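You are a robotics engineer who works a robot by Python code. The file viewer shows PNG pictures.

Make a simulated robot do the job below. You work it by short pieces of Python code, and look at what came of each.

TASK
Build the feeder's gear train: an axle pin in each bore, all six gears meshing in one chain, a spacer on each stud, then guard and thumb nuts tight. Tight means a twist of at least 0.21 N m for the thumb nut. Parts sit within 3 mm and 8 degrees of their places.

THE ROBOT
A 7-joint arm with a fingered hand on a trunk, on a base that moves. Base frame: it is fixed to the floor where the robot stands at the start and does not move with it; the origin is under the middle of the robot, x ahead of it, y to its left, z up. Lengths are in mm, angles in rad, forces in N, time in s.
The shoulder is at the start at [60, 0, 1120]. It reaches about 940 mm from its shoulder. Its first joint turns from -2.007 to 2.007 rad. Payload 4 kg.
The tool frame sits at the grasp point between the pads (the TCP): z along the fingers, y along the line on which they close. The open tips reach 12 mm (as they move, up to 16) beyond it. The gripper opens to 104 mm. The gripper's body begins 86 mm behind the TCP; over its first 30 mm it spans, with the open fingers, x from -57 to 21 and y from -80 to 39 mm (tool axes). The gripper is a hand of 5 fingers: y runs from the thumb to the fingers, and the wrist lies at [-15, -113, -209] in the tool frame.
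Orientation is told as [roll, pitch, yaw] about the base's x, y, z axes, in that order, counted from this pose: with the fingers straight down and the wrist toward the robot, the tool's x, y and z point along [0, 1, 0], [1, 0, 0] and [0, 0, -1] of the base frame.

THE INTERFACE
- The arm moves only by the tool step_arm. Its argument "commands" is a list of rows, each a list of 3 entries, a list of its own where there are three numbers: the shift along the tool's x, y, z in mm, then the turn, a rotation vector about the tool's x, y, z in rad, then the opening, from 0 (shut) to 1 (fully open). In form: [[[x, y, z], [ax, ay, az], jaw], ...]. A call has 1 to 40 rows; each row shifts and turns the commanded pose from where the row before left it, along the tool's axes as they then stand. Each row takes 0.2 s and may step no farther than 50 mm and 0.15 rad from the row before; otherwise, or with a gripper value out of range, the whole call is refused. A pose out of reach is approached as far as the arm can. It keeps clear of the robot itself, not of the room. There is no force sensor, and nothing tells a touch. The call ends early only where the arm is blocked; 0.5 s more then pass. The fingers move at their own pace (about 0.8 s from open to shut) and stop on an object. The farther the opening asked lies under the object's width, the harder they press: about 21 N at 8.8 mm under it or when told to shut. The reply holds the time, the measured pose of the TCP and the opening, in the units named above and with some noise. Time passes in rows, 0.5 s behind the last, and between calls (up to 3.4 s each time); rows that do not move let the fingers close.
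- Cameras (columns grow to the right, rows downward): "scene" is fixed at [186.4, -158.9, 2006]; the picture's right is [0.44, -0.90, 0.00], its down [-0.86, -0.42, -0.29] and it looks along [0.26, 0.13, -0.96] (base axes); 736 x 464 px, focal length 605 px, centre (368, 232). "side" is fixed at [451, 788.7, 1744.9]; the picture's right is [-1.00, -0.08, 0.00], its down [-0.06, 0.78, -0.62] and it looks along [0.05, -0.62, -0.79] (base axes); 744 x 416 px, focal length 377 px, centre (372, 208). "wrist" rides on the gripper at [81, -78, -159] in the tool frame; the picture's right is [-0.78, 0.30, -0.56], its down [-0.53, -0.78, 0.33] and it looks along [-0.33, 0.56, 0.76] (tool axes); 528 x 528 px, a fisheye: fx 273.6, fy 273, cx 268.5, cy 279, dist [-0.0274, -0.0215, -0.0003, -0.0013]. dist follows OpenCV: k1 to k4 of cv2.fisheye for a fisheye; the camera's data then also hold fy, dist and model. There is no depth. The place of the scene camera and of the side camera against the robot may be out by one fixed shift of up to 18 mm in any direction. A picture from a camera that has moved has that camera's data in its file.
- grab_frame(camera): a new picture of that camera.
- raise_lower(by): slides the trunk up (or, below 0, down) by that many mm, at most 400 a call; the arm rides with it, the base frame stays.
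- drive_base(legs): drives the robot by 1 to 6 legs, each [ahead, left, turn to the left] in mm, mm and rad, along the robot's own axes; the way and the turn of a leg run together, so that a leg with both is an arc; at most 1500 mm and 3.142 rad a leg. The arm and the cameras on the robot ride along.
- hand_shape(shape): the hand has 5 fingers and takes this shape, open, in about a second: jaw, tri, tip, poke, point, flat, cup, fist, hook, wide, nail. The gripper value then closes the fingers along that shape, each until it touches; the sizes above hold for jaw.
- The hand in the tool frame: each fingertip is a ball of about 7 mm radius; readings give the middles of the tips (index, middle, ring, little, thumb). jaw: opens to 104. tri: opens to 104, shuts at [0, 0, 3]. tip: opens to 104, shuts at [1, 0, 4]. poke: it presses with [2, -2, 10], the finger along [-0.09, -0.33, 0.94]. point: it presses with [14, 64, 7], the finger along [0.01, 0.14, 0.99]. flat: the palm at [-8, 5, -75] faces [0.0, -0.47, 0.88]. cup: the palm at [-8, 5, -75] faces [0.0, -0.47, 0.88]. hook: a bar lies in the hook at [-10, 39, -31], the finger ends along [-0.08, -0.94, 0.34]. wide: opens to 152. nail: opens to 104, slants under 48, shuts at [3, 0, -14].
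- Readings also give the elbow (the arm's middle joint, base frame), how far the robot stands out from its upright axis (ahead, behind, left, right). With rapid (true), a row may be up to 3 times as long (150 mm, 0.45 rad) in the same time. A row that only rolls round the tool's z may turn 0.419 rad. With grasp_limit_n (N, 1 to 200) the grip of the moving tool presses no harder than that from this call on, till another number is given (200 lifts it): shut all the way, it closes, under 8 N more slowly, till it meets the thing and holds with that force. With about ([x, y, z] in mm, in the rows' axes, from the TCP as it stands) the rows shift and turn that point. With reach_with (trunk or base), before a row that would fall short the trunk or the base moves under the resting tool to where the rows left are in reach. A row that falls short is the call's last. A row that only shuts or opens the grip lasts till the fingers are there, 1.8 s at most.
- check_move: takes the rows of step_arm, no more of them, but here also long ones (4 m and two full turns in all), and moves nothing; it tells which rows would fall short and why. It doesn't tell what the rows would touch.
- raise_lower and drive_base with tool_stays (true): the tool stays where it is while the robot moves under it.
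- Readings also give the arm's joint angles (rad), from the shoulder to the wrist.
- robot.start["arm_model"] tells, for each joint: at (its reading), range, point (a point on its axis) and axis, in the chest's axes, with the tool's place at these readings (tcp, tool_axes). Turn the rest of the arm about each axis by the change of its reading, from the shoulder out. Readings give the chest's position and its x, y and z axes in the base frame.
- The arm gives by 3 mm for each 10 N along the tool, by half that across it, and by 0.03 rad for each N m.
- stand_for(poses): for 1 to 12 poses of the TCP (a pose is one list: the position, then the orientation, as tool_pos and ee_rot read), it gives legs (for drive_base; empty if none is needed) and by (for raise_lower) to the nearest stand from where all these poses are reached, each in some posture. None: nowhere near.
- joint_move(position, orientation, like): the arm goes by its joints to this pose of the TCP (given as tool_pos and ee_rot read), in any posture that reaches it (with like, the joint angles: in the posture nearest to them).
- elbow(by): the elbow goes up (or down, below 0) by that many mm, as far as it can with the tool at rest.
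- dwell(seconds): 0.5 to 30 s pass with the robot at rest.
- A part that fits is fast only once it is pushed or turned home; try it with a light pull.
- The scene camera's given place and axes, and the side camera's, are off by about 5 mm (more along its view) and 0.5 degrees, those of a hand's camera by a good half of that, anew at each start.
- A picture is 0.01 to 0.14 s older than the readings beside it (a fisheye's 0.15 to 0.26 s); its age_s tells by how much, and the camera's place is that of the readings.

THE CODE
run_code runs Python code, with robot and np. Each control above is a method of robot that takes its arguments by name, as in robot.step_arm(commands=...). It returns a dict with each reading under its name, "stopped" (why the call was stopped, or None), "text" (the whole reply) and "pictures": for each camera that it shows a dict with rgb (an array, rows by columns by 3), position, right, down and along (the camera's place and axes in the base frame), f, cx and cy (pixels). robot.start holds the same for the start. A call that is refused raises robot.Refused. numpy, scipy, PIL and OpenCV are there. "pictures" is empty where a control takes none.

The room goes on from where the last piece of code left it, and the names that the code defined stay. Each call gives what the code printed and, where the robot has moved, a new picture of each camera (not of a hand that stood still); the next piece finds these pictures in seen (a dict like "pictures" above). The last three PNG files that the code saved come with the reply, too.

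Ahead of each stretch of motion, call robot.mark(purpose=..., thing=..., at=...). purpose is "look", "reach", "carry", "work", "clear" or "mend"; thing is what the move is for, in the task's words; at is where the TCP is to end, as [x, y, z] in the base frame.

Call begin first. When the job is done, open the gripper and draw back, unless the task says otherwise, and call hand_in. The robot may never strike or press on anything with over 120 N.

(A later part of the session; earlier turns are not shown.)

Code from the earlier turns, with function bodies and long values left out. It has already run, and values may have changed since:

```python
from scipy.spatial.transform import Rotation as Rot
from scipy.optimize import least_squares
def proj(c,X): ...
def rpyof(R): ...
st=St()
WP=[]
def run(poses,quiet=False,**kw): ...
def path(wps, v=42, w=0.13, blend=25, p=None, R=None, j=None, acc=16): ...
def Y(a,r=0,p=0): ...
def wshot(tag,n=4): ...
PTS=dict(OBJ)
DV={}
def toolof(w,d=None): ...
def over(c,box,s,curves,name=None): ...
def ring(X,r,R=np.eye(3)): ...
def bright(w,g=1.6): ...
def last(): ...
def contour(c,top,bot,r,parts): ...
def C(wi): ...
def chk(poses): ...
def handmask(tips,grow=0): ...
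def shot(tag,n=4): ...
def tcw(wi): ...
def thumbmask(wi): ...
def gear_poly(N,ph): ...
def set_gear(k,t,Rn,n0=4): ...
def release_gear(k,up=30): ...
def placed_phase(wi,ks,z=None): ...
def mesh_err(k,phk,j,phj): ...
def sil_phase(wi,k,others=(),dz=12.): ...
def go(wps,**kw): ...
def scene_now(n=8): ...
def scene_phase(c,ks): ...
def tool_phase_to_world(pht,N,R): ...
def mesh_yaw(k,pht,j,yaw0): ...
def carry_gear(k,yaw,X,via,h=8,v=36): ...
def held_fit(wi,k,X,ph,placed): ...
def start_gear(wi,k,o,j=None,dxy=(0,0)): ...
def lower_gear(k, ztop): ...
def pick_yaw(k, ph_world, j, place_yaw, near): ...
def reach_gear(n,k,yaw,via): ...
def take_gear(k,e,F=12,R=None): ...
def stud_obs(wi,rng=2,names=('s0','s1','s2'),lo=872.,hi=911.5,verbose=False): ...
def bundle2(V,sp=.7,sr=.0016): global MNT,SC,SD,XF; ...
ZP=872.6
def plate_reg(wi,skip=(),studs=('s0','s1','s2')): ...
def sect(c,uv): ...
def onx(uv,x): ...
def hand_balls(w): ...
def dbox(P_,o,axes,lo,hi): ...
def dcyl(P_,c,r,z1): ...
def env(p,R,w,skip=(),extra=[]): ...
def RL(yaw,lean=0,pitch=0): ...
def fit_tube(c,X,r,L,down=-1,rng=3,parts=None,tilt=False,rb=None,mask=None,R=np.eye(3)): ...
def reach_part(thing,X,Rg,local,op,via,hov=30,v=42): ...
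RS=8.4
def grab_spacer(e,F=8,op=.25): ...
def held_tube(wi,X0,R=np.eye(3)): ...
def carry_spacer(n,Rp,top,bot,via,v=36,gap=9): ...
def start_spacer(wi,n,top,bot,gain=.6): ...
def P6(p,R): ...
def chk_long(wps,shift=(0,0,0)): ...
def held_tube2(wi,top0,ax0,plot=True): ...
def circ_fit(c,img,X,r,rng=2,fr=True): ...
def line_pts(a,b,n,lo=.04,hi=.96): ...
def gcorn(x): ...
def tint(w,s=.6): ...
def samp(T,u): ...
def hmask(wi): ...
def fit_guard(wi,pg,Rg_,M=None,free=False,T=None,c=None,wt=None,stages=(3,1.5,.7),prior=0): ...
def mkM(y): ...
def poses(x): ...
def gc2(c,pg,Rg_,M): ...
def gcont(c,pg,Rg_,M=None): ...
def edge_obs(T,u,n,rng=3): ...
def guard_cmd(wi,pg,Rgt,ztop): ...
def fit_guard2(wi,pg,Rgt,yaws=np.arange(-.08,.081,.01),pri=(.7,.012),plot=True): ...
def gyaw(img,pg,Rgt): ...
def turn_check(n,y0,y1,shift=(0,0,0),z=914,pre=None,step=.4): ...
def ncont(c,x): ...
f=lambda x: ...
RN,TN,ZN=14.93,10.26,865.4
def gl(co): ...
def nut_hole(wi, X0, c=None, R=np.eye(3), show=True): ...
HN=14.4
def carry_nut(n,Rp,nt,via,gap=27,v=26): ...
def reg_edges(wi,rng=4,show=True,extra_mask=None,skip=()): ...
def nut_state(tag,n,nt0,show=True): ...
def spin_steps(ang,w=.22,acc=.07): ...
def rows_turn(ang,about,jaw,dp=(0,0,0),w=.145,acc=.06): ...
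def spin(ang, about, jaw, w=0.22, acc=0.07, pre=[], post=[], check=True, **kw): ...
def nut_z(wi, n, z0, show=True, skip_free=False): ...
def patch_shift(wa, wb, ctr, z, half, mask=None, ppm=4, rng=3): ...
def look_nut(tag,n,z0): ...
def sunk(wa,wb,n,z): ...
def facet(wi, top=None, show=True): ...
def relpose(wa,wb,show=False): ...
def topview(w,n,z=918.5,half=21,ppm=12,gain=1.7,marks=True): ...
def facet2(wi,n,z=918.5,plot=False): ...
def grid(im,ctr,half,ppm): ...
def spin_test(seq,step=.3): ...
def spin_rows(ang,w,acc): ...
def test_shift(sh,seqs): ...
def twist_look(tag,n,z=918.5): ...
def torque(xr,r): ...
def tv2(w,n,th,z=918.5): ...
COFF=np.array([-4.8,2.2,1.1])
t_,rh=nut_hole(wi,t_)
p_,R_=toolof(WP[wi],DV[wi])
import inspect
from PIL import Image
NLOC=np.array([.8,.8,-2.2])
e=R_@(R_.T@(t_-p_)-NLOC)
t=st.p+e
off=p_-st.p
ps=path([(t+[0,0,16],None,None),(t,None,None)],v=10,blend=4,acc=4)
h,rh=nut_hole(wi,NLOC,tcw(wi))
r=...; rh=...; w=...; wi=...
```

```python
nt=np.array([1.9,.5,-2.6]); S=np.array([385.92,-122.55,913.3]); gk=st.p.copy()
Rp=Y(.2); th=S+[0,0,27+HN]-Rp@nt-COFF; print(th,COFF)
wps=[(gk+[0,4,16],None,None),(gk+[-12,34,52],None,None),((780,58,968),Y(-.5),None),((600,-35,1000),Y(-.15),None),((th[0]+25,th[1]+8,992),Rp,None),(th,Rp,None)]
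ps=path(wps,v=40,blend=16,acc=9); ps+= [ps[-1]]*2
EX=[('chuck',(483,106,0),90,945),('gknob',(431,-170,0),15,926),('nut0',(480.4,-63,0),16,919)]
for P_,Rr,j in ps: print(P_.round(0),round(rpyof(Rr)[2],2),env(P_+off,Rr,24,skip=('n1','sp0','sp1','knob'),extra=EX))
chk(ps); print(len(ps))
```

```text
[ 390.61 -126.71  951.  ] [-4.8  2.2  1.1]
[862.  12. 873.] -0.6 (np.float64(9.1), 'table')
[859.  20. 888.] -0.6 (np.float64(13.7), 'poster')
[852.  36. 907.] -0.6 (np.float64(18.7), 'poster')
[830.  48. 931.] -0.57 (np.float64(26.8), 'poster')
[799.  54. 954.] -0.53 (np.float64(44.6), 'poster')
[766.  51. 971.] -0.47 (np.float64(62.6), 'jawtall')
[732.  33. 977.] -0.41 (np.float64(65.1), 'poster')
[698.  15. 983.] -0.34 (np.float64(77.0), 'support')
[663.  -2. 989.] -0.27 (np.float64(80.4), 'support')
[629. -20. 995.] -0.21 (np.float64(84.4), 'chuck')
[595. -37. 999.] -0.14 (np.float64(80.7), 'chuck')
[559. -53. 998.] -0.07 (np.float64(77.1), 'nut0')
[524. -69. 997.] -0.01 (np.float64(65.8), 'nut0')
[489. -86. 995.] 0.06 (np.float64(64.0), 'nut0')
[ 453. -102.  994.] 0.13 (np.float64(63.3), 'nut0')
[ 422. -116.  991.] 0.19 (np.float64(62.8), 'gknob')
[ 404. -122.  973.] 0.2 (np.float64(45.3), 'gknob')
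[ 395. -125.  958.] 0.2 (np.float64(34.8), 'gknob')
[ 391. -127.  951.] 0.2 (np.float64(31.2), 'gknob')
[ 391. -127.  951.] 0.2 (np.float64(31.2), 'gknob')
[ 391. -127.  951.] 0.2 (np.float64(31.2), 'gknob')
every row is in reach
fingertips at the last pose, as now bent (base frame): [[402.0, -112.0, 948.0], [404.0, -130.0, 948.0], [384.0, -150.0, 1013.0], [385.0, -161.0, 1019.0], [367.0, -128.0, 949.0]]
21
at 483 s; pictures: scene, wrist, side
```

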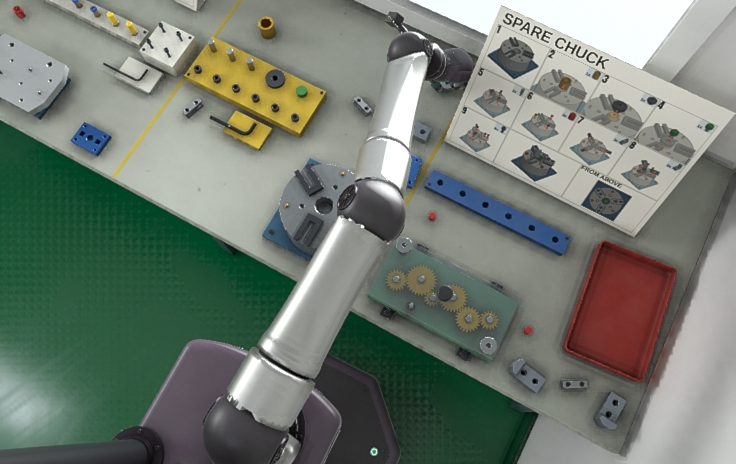

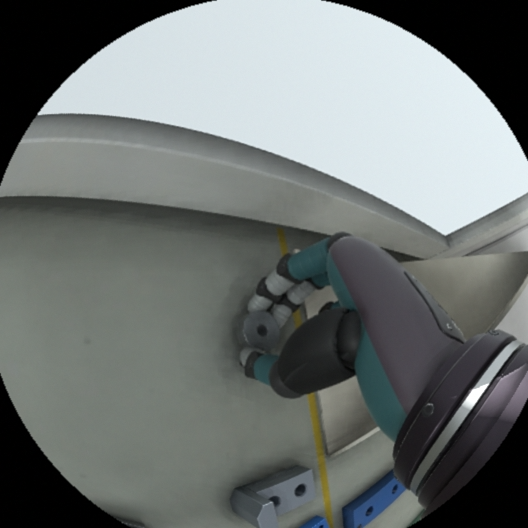

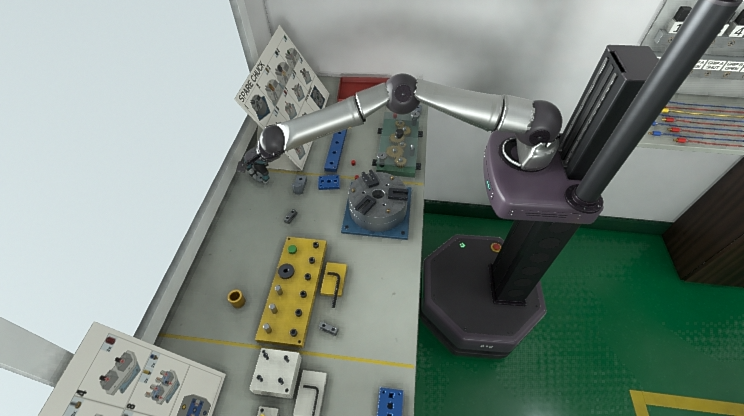

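```python
robot.mark(purpose='carry',thing='thumb nut',at=[float(v) for v in th+[0,0,-33]])
r=run(ps)
wi=shot('n1 hover',6); c=reg_edges(wi,4); p_,R_=toolof(WP[wi],DV[wi]); LAG=p_-st.p; print('LAG',LAG)
nt,rh=nut_hole(wi,nt,tcw(wi)); print('nut in tool',nt,rh,'bottom vs stud',p_+R_@(nt+[0,0,HN])-S)
cur=[(contour(tcw(wi),nt,nt+[0,0,TN],RN,[('t',-180,170,36),('b',10,170,14)])[0],(255,0,0)),(proj(c,ring(S,3.5))[::2],(0,0,255)),(proj(c,ring(np.r_[S[:2],897],RS))[::2],(0,255,0))]
over(bright(c,1.5),(185,280,315,410),7,cur,'a.png')
```

```text
t 488.5 pos [384.7, -125.1, 952.2] rot [0.004, 0.006, 0.198] w 21.3 stop None | cmd [ 390.61 -126.71  951.  ] [0.0, 0.0, 0.2]
   tips [[8.0, 18.0, 3.9], [-8.7, 16.7, 4.4], [-25.6, -5.0, -65.1], [-36.5, -5.0, -70.3], [-0.4, -19.0, 3.3]] q [1.923, 0.972, 1.517, 2.393, 1.775, -0.487, -2.836] chest [25.1, -1.2, 1120.4]
153 n1 hover n 45 tool [ 385.36 -125.31  952.16] [  2.61   7.61 197.25] -cmd [-5.25  1.4   1.16] d [-0.83  0.26  0.06] [ 0.2  -0.22 -0.78] rms 0.05
153 n1 hover pts 86 score 4.81 tool [ 384.35 -125.01  952.03] [  5.54   7.83 193.86] -cmd [-6.25  1.7   1.03] read [384.7, -125.1, 952.2]
LAG [-6.25  1.7   1.03]
nut in tool [ 2.55  0.55 -2.6 ] 3.759382787980004 bottom vs stud [-1.62  0.19 26.94]
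at 489 s; pictures: scene, wrist, side, b.png, a.png
```

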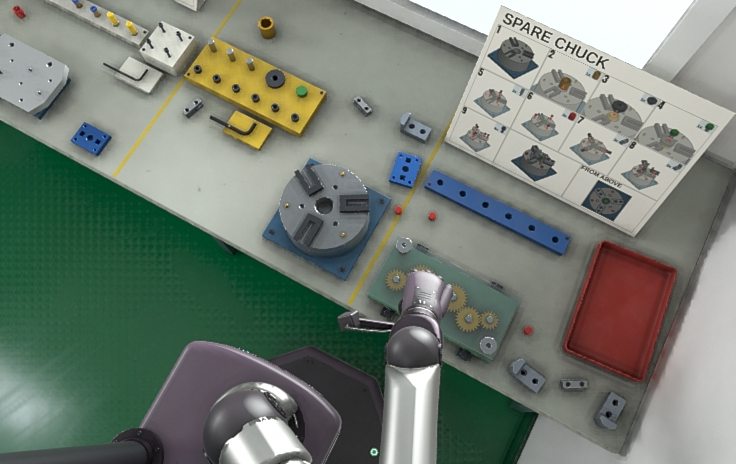

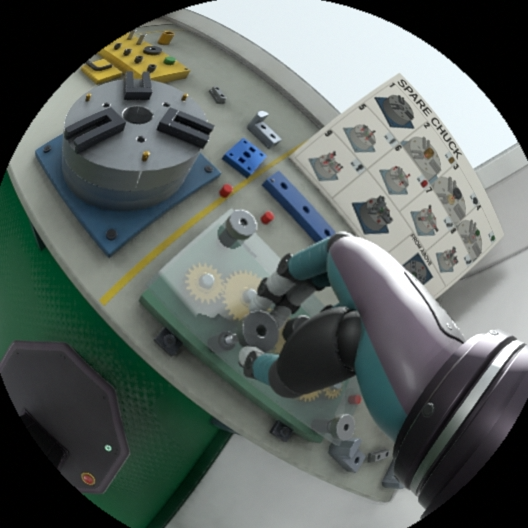

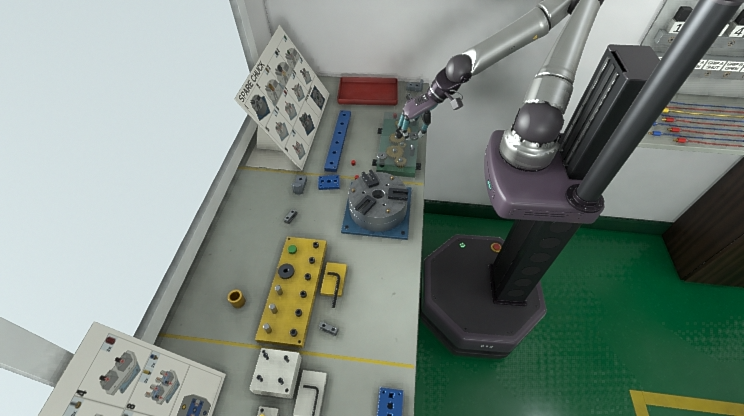

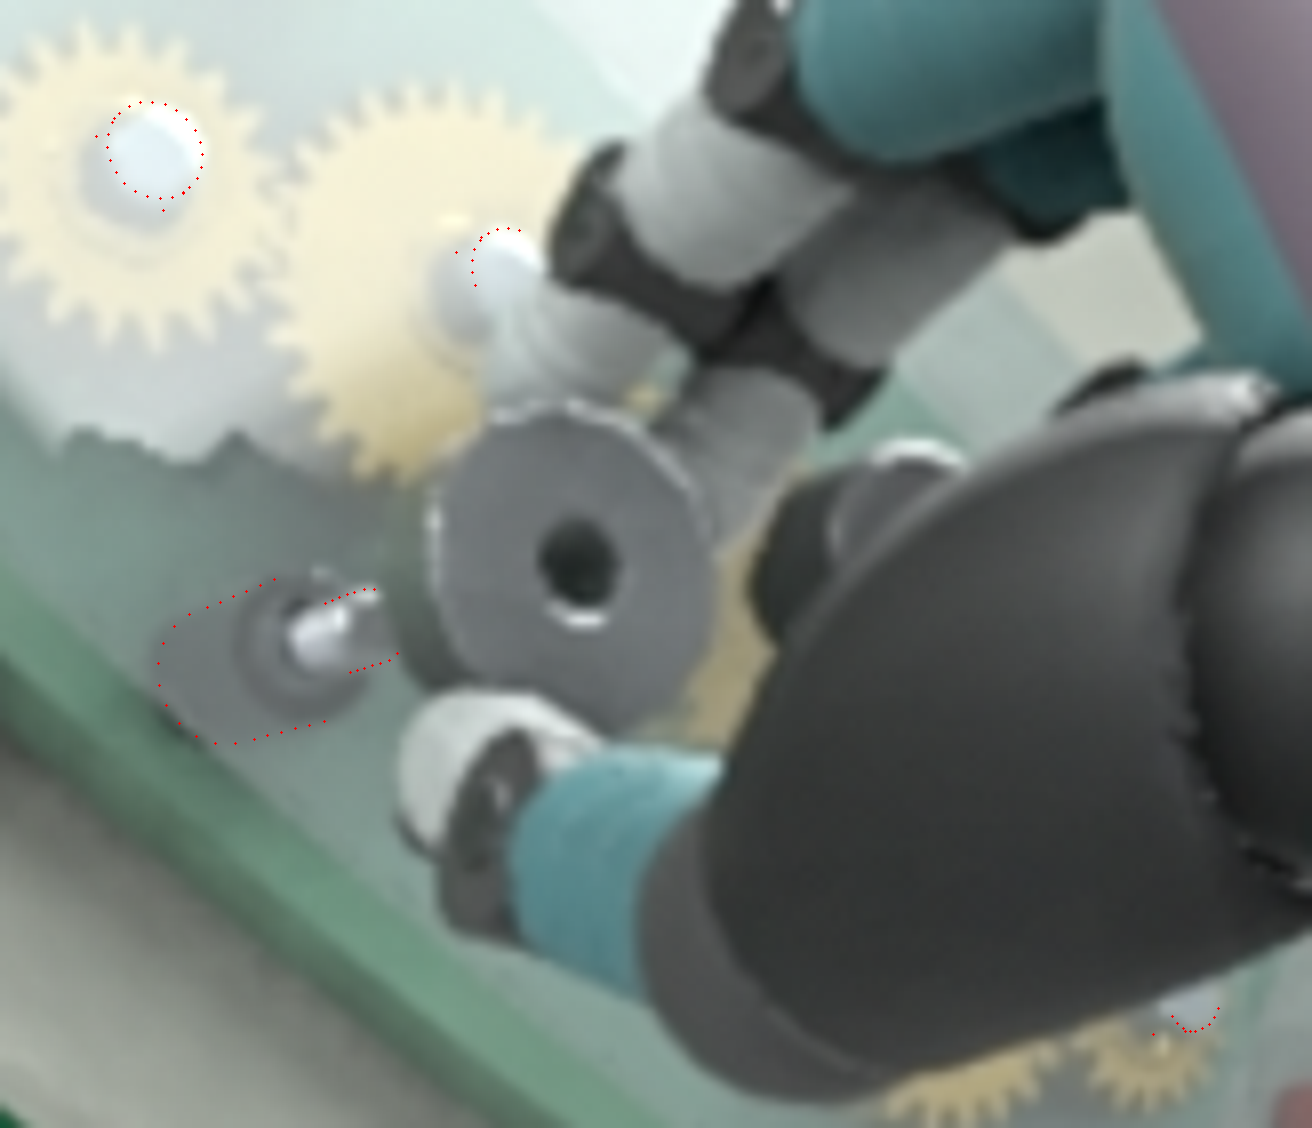

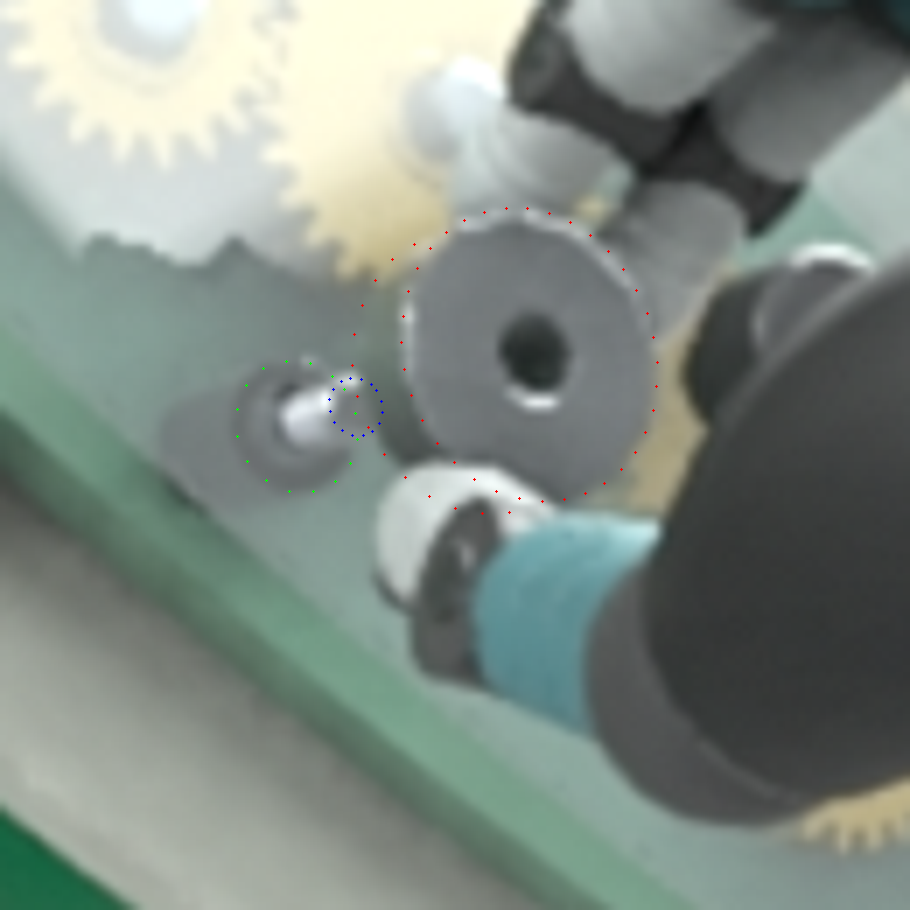

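```python
for i in range(100,len(WP)): print(i,WP[i]['tag'],end=' | ')
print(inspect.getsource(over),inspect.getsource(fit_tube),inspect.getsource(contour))
```

```text
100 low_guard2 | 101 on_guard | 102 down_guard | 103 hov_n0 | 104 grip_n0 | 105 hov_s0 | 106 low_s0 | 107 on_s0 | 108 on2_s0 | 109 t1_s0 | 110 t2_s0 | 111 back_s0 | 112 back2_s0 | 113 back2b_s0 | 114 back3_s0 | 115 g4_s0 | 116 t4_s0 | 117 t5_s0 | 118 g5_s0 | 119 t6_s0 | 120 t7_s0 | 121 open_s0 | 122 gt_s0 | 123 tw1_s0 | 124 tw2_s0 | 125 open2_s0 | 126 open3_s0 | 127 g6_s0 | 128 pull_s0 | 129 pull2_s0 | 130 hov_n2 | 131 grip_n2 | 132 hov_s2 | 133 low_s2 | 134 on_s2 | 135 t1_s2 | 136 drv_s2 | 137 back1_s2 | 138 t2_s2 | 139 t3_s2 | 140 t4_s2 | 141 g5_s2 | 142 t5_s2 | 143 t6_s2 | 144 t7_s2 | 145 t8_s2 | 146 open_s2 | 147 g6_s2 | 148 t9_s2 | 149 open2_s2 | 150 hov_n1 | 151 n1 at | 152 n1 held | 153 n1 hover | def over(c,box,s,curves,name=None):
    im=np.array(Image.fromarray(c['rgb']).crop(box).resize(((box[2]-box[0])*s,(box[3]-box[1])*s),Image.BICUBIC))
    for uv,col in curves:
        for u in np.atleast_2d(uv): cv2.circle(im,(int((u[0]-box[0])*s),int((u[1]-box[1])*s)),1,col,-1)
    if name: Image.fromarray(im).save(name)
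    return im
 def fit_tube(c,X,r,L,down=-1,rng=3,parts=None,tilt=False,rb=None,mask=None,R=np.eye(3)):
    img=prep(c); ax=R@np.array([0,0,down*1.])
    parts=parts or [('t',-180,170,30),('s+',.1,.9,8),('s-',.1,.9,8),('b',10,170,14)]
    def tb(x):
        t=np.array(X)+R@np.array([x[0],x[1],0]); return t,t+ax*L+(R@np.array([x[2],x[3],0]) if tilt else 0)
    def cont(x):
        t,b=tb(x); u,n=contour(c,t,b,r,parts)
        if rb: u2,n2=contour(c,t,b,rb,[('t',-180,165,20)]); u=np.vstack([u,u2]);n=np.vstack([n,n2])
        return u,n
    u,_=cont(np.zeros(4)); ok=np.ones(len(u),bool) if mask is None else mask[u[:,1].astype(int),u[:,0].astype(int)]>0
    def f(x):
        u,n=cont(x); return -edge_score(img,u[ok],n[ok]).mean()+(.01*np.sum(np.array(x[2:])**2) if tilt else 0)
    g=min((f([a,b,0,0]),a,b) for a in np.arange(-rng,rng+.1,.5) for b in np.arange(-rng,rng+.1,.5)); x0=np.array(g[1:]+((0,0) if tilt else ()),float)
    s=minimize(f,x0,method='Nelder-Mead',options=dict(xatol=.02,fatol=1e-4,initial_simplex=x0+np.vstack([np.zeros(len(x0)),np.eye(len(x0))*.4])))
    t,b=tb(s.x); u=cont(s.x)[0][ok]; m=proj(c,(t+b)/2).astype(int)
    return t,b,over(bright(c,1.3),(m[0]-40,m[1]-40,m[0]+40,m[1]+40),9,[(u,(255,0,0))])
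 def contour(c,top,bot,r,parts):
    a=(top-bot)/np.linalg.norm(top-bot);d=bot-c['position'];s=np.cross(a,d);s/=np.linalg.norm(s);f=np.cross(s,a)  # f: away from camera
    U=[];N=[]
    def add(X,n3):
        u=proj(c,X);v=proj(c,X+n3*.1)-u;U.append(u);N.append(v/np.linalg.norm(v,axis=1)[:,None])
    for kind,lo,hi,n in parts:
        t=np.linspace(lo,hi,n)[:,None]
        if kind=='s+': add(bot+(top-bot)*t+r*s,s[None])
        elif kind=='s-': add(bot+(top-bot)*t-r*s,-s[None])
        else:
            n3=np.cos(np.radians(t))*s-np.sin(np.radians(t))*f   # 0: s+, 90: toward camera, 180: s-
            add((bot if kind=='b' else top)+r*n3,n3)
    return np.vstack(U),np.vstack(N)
at 489 s; pictures: none, as the robot has not moved
```

```python
ims=[]
for i in (104,105,106,131,132,133,151,152,153):
    c=tcw(i); h,rh=nut_hole(i,[1.5,.5,-2.5],c); print(i,WP[i]['tag'],h,round(rh,2),WP[i]['read']['fingertips'][0],WP[i]['read']['fingertips'][1],WP[i]['read']['fingertips'][4])
    ims.append(over(bright(c,1.8),(225,295,295,365),7,[(contour(c,h,h+[0,0,TN],RN,[('t',-180,170,24),('b',10,170,10)])[0],(255,0,0))]))
Image.fromarray(np.vstack([np.hstack(ims[k:k+3]) for k in (0,3,6)])).save('a.png')
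```

```text
104 grip_n0 [ 0.43  1.75 -2.5 ] 3.89 [8.3, 19.2, 3.7] [-9.2, 17.4, 3.3] [0.4, -18.4, 1.5]
105 hov_s0 [ 0.56  1.44 -2.5 ] 3.82 [8.3, 19.2, 3.7] [-9.2, 17.4, 3.3] [0.4, -18.4, 1.5]
106 low_s0 [ 1.29  1.6  -2.5 ] 3.72 [8.4, 18.9, 4.2] [-9.2, 17.4, 3.3] [1.4, -18.3, 2.3]
131 grip_n2 [ 0.61  0.87 -2.5 ] 3.91 [9.4, 18.2, 4.5] [-9.2, 19.3, 5.2] [0.0, -18.0, 2.4]
132 hov_s2 [ 0.13  0.96 -2.5 ] 3.76 [8.5, 17.7, 4.6] [-9.4, 17.8, 4.5] [-0.3, -18.6, 2.2]
133 low_s2 [ 0.41  0.33 -2.5 ] 3.75 [8.5, 17.7, 4.6] [-8.7, 17.5, 2.5] [0.7, -19.0, 3.7]
151 n1 at [ 1.71 -1.31 -2.5 ] 3.83 [7.6, 28.1, 4.0] [-9.7, 28.9, 4.4] [-0.2, -30.2, 2.7]
152 n1 held [ 1.79  0.57 -2.5 ] 4.03 [9.4, 19.1, 4.3] [-8.7, 17.3, 3.9] [-0.4, -19.0, 3.3]
153 n1 hover [ 2.5  0.6 -2.5] 3.76 [8.0, 18.0, 3.9] [-8.7, 16.7, 4.4] [-0.4, -19.0, 3.3]
at 489 s; pictures: a.png
```

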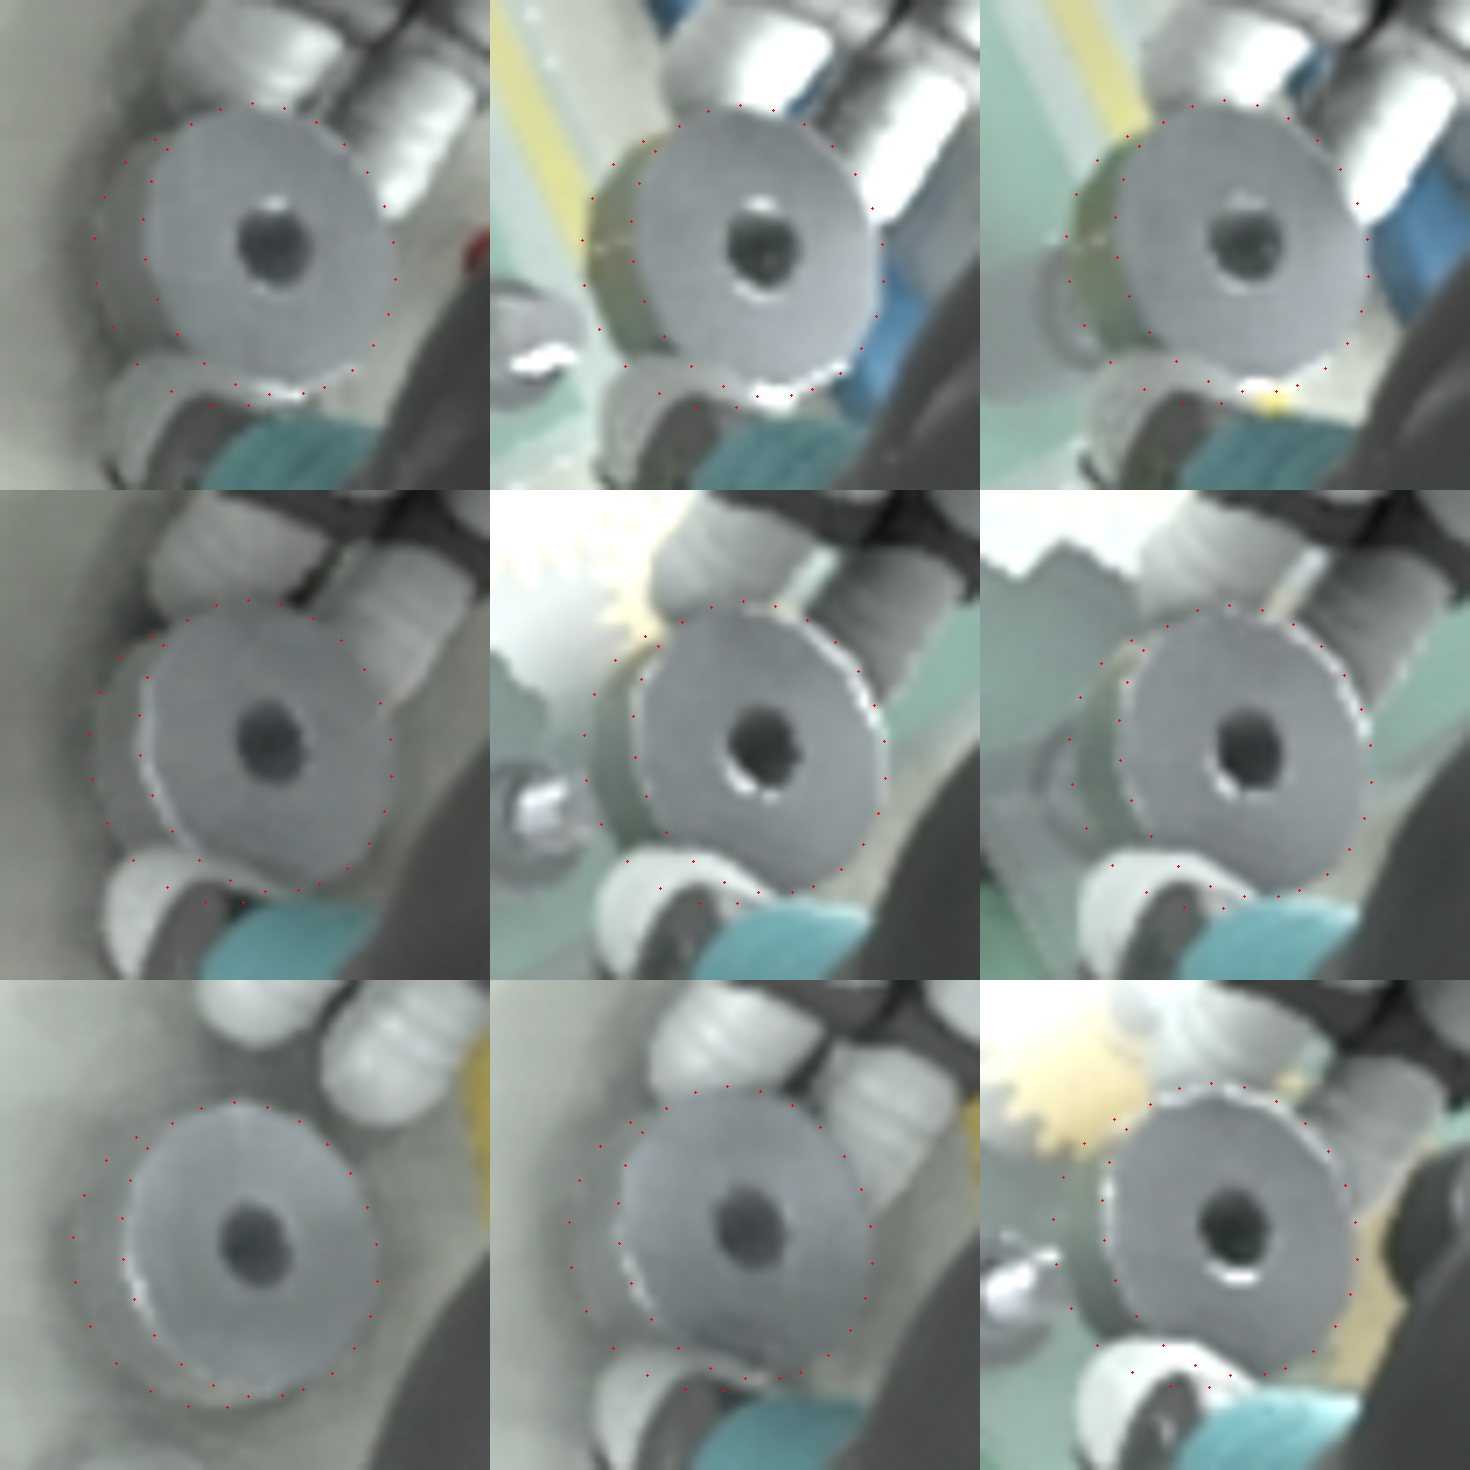

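```python
w=wshot('n1 hover b',16); wi=last(); w['mask']=handmask(w['read']['fingertips']); DV[wi]=np.zeros(6)
def nut_tilt(wi,h0):
    c=tcw(wi); h,_=nut_hole(wi,h0,c); f=WP[wi]['f32']
    # colour profile across the side band, in mm of apparent thickness, at several rim angles
    d=h-c['position']; fw=np.r_[d[:2],0]/np.linalg.norm(d[:2]); sd=np.cross([0,0,1],fw)
    ts=np.arange(-4,16,.25); out=[]
    for a in np.radians(np.arange(-50,51,2.5)):
        n3=-fw*np.cos(a)+sd*np.sin(a); P_=h+14.7*n3+ts[:,None]*np.array([0,0,1.]); u=proj(c,P_)
        out.append(np.stack([samp(f[...,k],u) for k in range(3)],-1))
    im=np.clip(np.array(out).transpose(1,0,2)*2,0,255).astype(np.uint8)
    im=np.array(Image.fromarray(im).resize((41*8,len(ts)*8),Image.BICUBIC))
    for z in (0,5,10): im[int((z+4)/.25*8)+4,::4]=(255,0,0)
    return im
Image.fromarray(np.hstack([nut_tilt(i,[1.5,.5,-2.5]) for i in (105,132,133,wi)])).save('a.png')
over(bright(tcw(wi),2.0),(220,295,295,370),16,[],'b.png');
```

```text
at 489 s; pictures: a.png, b.png
```

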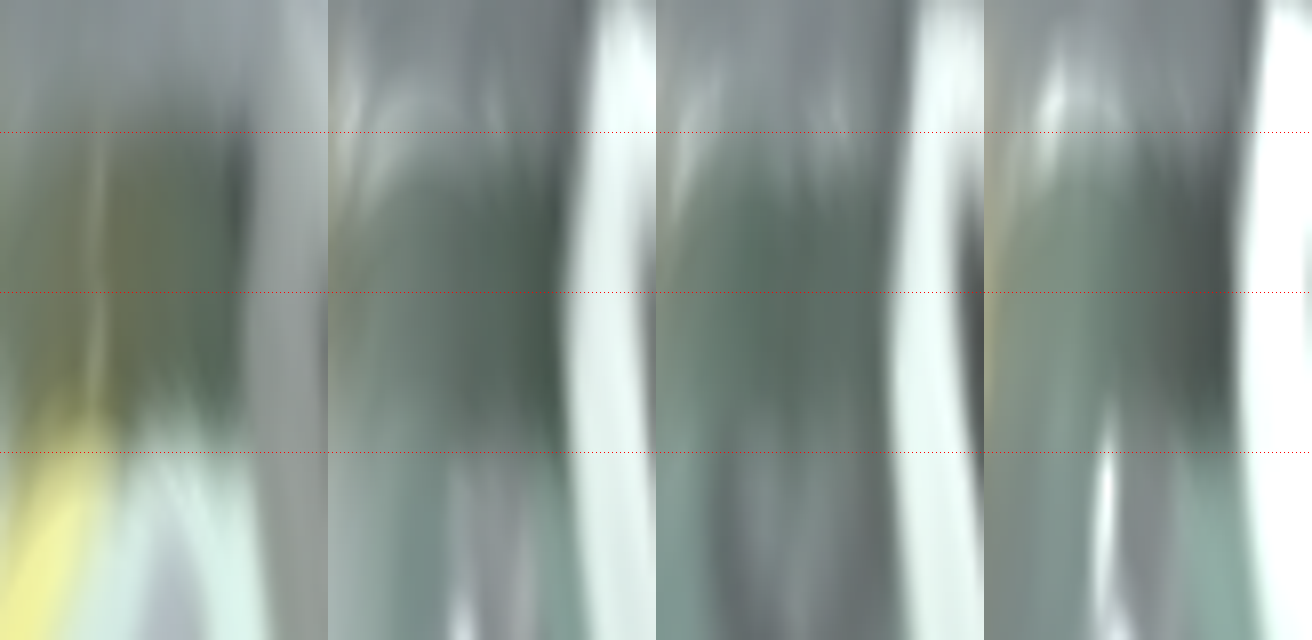

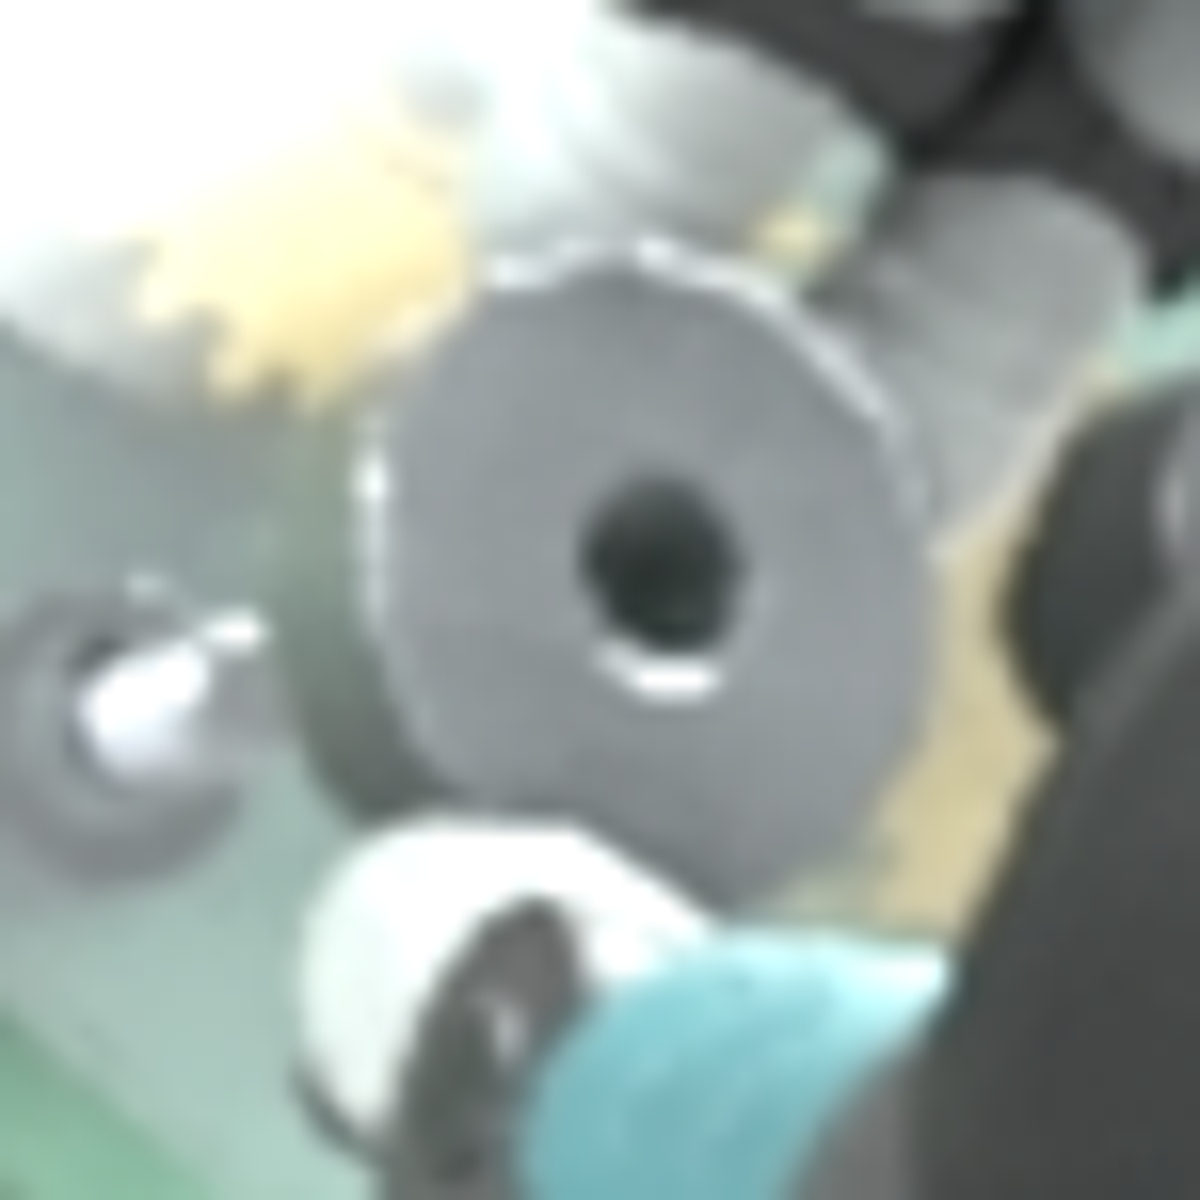

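```python
nt=np.array([2.4,.6,-2.5]); p_,R_=toolof(WP[153],DV[153]); e=S+[0,0,2]-(p_+R_@(nt+[0,0,HN])); e[0]-=.15; print(e)
t=st.p+e; ps=path([(t+[0,0,12],None,None),(t,None,None)],v=10,blend=4,acc=4); r=run(ps+[ps[-1]]*2)
wi,nt,p_,R_=nut_state('low_s1','s1',nt); print('lag',p_-st.p)
```

```text
[  1.39  -0.06 -24.84]
t 490.0 pos [386.2, -124.5, 927.2] rot [0.004, 0.006, 0.198] w 21.3 stop None | cmd [ 392.   -126.77  926.16] [0.0, 0.0, 0.2]
   tips [[8.0, 18.0, 3.9], [-8.7, 16.7, 4.4], [-25.6, -5.0, -65.1], [-36.5, -5.0, -70.3], [-0.4, -19.0, 3.3]] q [1.855, 0.969, 1.391, 2.398, 1.609, -0.414, -2.716] chest [25.1, -1.2, 1120.4]
155 low_s1 n 45 tool [ 386.8  -125.13  927.34] [  3.08   8.   198.43] -cmd [-5.21  1.64  1.18] d [ 0.81 -0.02 -0.2 ] [1.22 0.29 1.06] rms 0.05
155 low_s1 pts 34 score 5.41 tool [ 383.7  -124.99  931.62] [  2.46   7.39 194.75] -cmd [-8.3   1.78  5.46] read [386.2, -124.5, 927.2]
  nut in tool [ 2.02  0.79 -2.5 ] r 3.78 | bottom [-1.93 -0.28  6.42] | if on axis: top z 932.16 side -1.28
lag [-8.3   1.78  5.46]
at 490 s; pictures: scene, wrist, side, a.png
```

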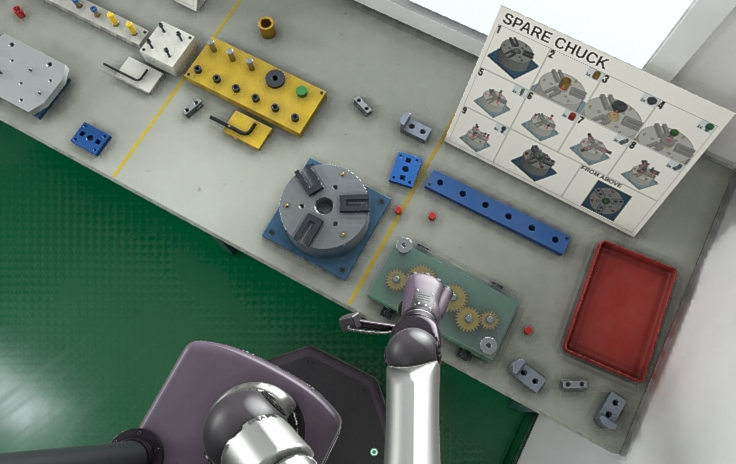

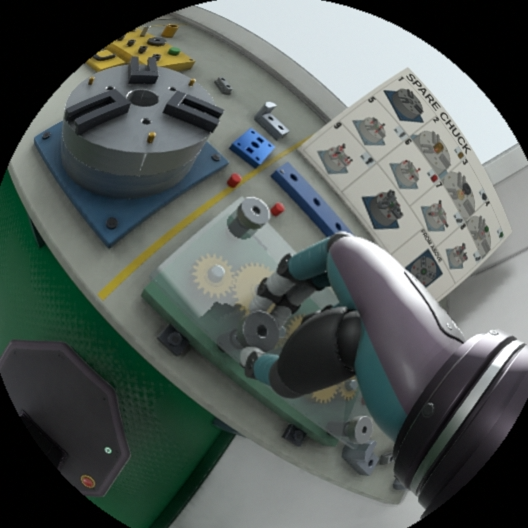

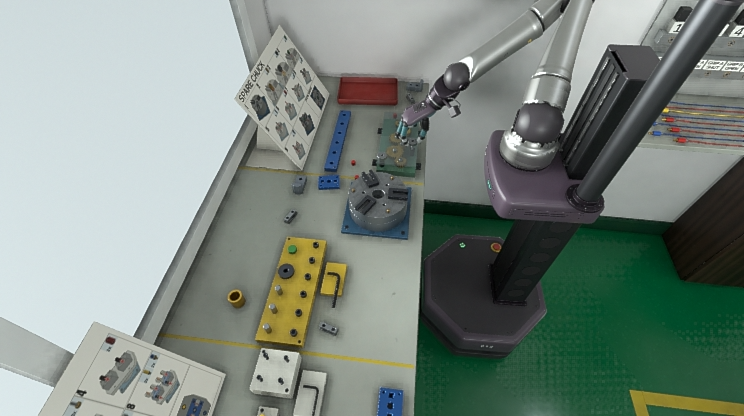

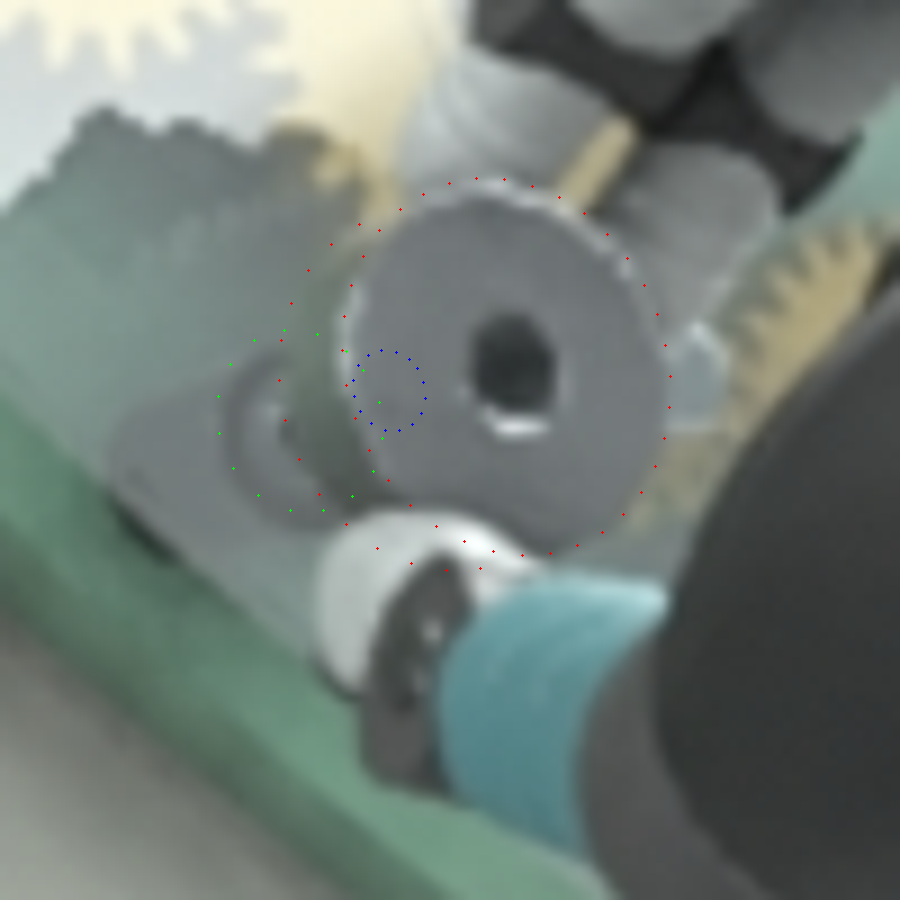

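```python
x=relpose(153,155); pa,Ra=toolof(WP[153],DV[153]); pb=pa+(WP[155]['cmd'][0]-WP[153]['cmd'][0])+x[:3]; Rb=Rot.from_rotvec(x[3:]/1000).as_matrix()@Ra
def setpose(wi,pb,Rb):
    def f(d):
        p,R=toolof(WP[wi],d*[1,1,1,.001,.001,.001]); return np.r_[p-pb,Rot.from_matrix(R@Rb.T).as_rotvec()*1000]
    DV[wi]=least_squares(f,np.zeros(6)).x*[1,1,1,.001,.001,.001]
setpose(155,pb,Rb); p_,R_=toolof(WP[155],DV[155]); c=C(155); print(p_,'bottom',p_+R_@(nt+[0,0,HN])-S,'lag',p_-st.p)
cur=[(proj(c,ring(S,3.5))[::2],(0,0,255)),(proj(c,ring(np.r_[S[:2],897],RS))[::2],(0,255,0)),(proj(c,ring(np.r_[S[:2],ZP],RS))[::2],(255,0,0)),(proj(c,ring(np.r_[S[:2],903.5],4.5))[::2],(255,255,0))]
for i in (0,1): cur.append((proj(c,ring(PTS['q%d'%i],5.9))[::2],(255,0,0)))
over(bright(c,1.5),(195,250,305,380),9,cur,'a.png');
```

```text
rel 153 155 n 253 med 0.47 shift beyond cmd [2.76 3.92 7.21] rot beyond cmd (mrad) [ 6.81 37.15 -0.08]
[ 388.51 -121.15  934.4 ] bottom [2.43 3.67 9.22] lag [-3.49  5.62  8.24]
at 490 s; pictures: a.png
```

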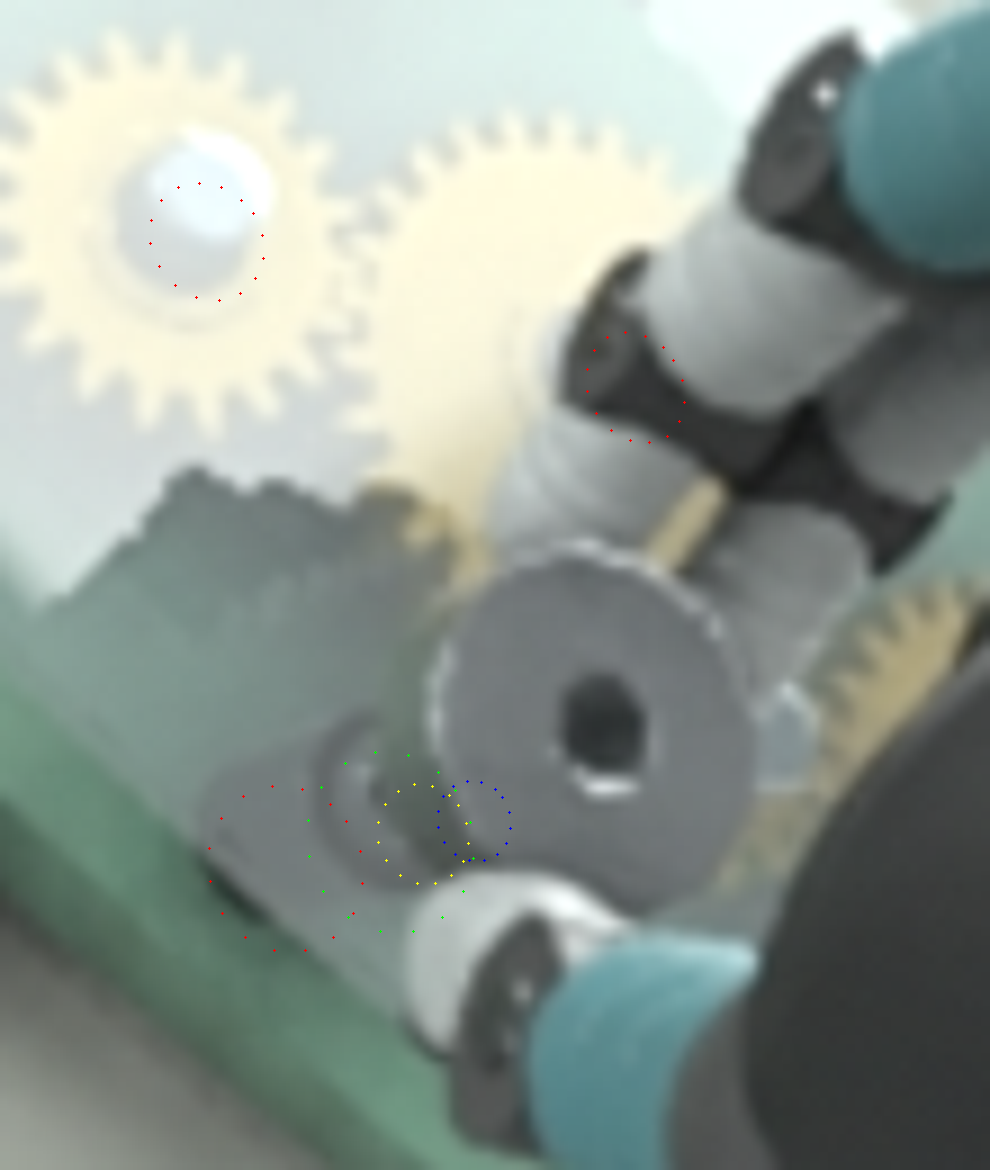

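```python
pb=pa+np.array([386.8,-125.13,927.34])-np.array([385.36,-125.31,952.16]); Rb=Rot.from_rotvec([.0004,.0004,.001]).as_matrix()@Ra
setpose(155,pb,Rb); p_,R_=toolof(WP[155],DV[155]); c=C(155); print(p_,'bottom',p_+R_@(nt+[0,0,HN])-S,'lag',p_-st.p)
cur=[(proj(c,ring(S,3.5))[::2],(0,0,255)),(proj(c,ring(np.r_[S[:2],897],RS))[::2],(0,255,0)),(proj(c,ring(np.r_[S[:2],ZP],RS))[::2],(255,0,0)),(proj(c,ring(np.r_[S[:2],903.5],4.5))[::2],(255,255,0))]
for i in (0,1,2): cur.append((proj(c,ring(PTS['q%d'%i],5.9))[::2],(255,0,0)))
over(bright(c,1.5),(195,250,305,380),9,cur,'a.png');
```

```text
[ 385.79 -124.83  927.21] bottom [ 0.15 -0.09  2.02] lag [-6.21  1.94  1.05]
at 490 s; pictures: a.png
```

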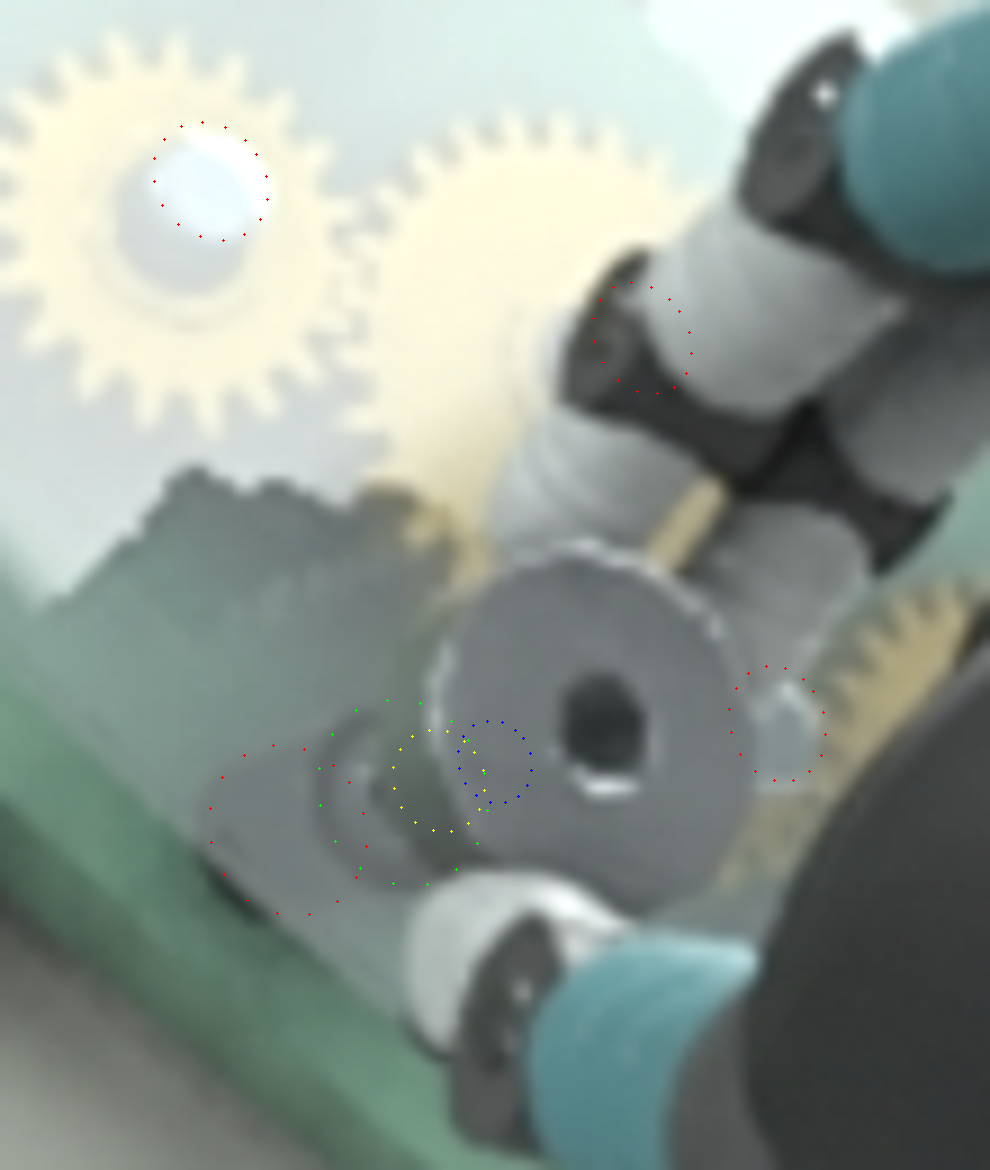

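```python
LAG=p_-st.p
def state1(tag,nt0,n='s1'):
    wi=shot(tag,8); p,R=toolof(WP[wi],DV[wi]); setpose(wi,p+[-1.0,.3,-.13],Rot.from_rotvec([0,0,-.0034]).as_matrix()@R); p_,R_=toolof(WP[wi],DV[wi]); c=C(wi)
    nt,rh=nut_hole(wi,nt0,tcw(wi)); o=c['position']; d=p_+R_@nt-o; s=((S[:2]-o[:2])@d[:2])/(d[:2]@d[:2]); X=o+s*d
    print('  tool',p_,'lag',p_-st.p,'nut in tool',nt,'| top',p_+R_@nt-[S[0],S[1],0],'| if on axis: top z',round(X[2],2),'side',np.round(np.cross(np.r_[d[:2],0]/np.linalg.norm(d[:2]),np.r_[(X-S)[:2],0])[2],2))
    cur=[(contour(tcw(wi),nt,nt+[0,0,TN],RN,[('t',-180,170,36),('b',10,170,14)])[0],(255,0,0)),(proj(c,ring(S,3.5))[::2],(0,0,255)),(proj(c,ring(np.r_[S[:2],897],RS))[::2],(0,255,0))]
    over(bright(c,1.5),(205,290,305,390),9,cur,'a.png'); return wi,nt,p_,R_
p0=st.p.copy(); r=run([(p0+[-.15,0,-z],st.R,0) for z in (2,4,6,8,8,8)])
wi,nt,p_,R_=state1('on_s1',nt)
```

```text
t 491.8 pos [385.9, -124.1, 920.1] rot [0.001, 0.005, 0.196] w 20.9 stop None | cmd [ 391.85 -126.77  918.16] [0.0, 0.0, 0.2]
   tips [[8.0, 18.0, 3.9], [-8.4, 16.3, 2.4], [-25.6, -5.0, -65.1], [-36.5, -5.0, -70.3], [-1.1, -19.2, 3.2]] q [1.838, 0.976, 1.358, 2.4, 1.545, -0.4, -2.665] chest [24.8, -1.4, 1120.4]
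156 on_s1 n 45 tool [ 386.87 -125.05  920.  ] [  3.01   6.72 196.84] -cmd [-4.99  1.72  1.84] d [-0.02  0.07 -0.24] [0.53 1.03 0.53] rms 0.04
  tool [ 385.87 -124.75  919.87] lag [-5.99  2.02  1.71] nut in tool [ 2.04  0.35 -2.5 ] | top [ -0.09  -0.13 922.37] | if on axis: top z 922.37 side -0.16
at 492 s; pictures: scene, wrist, side, a.png
```

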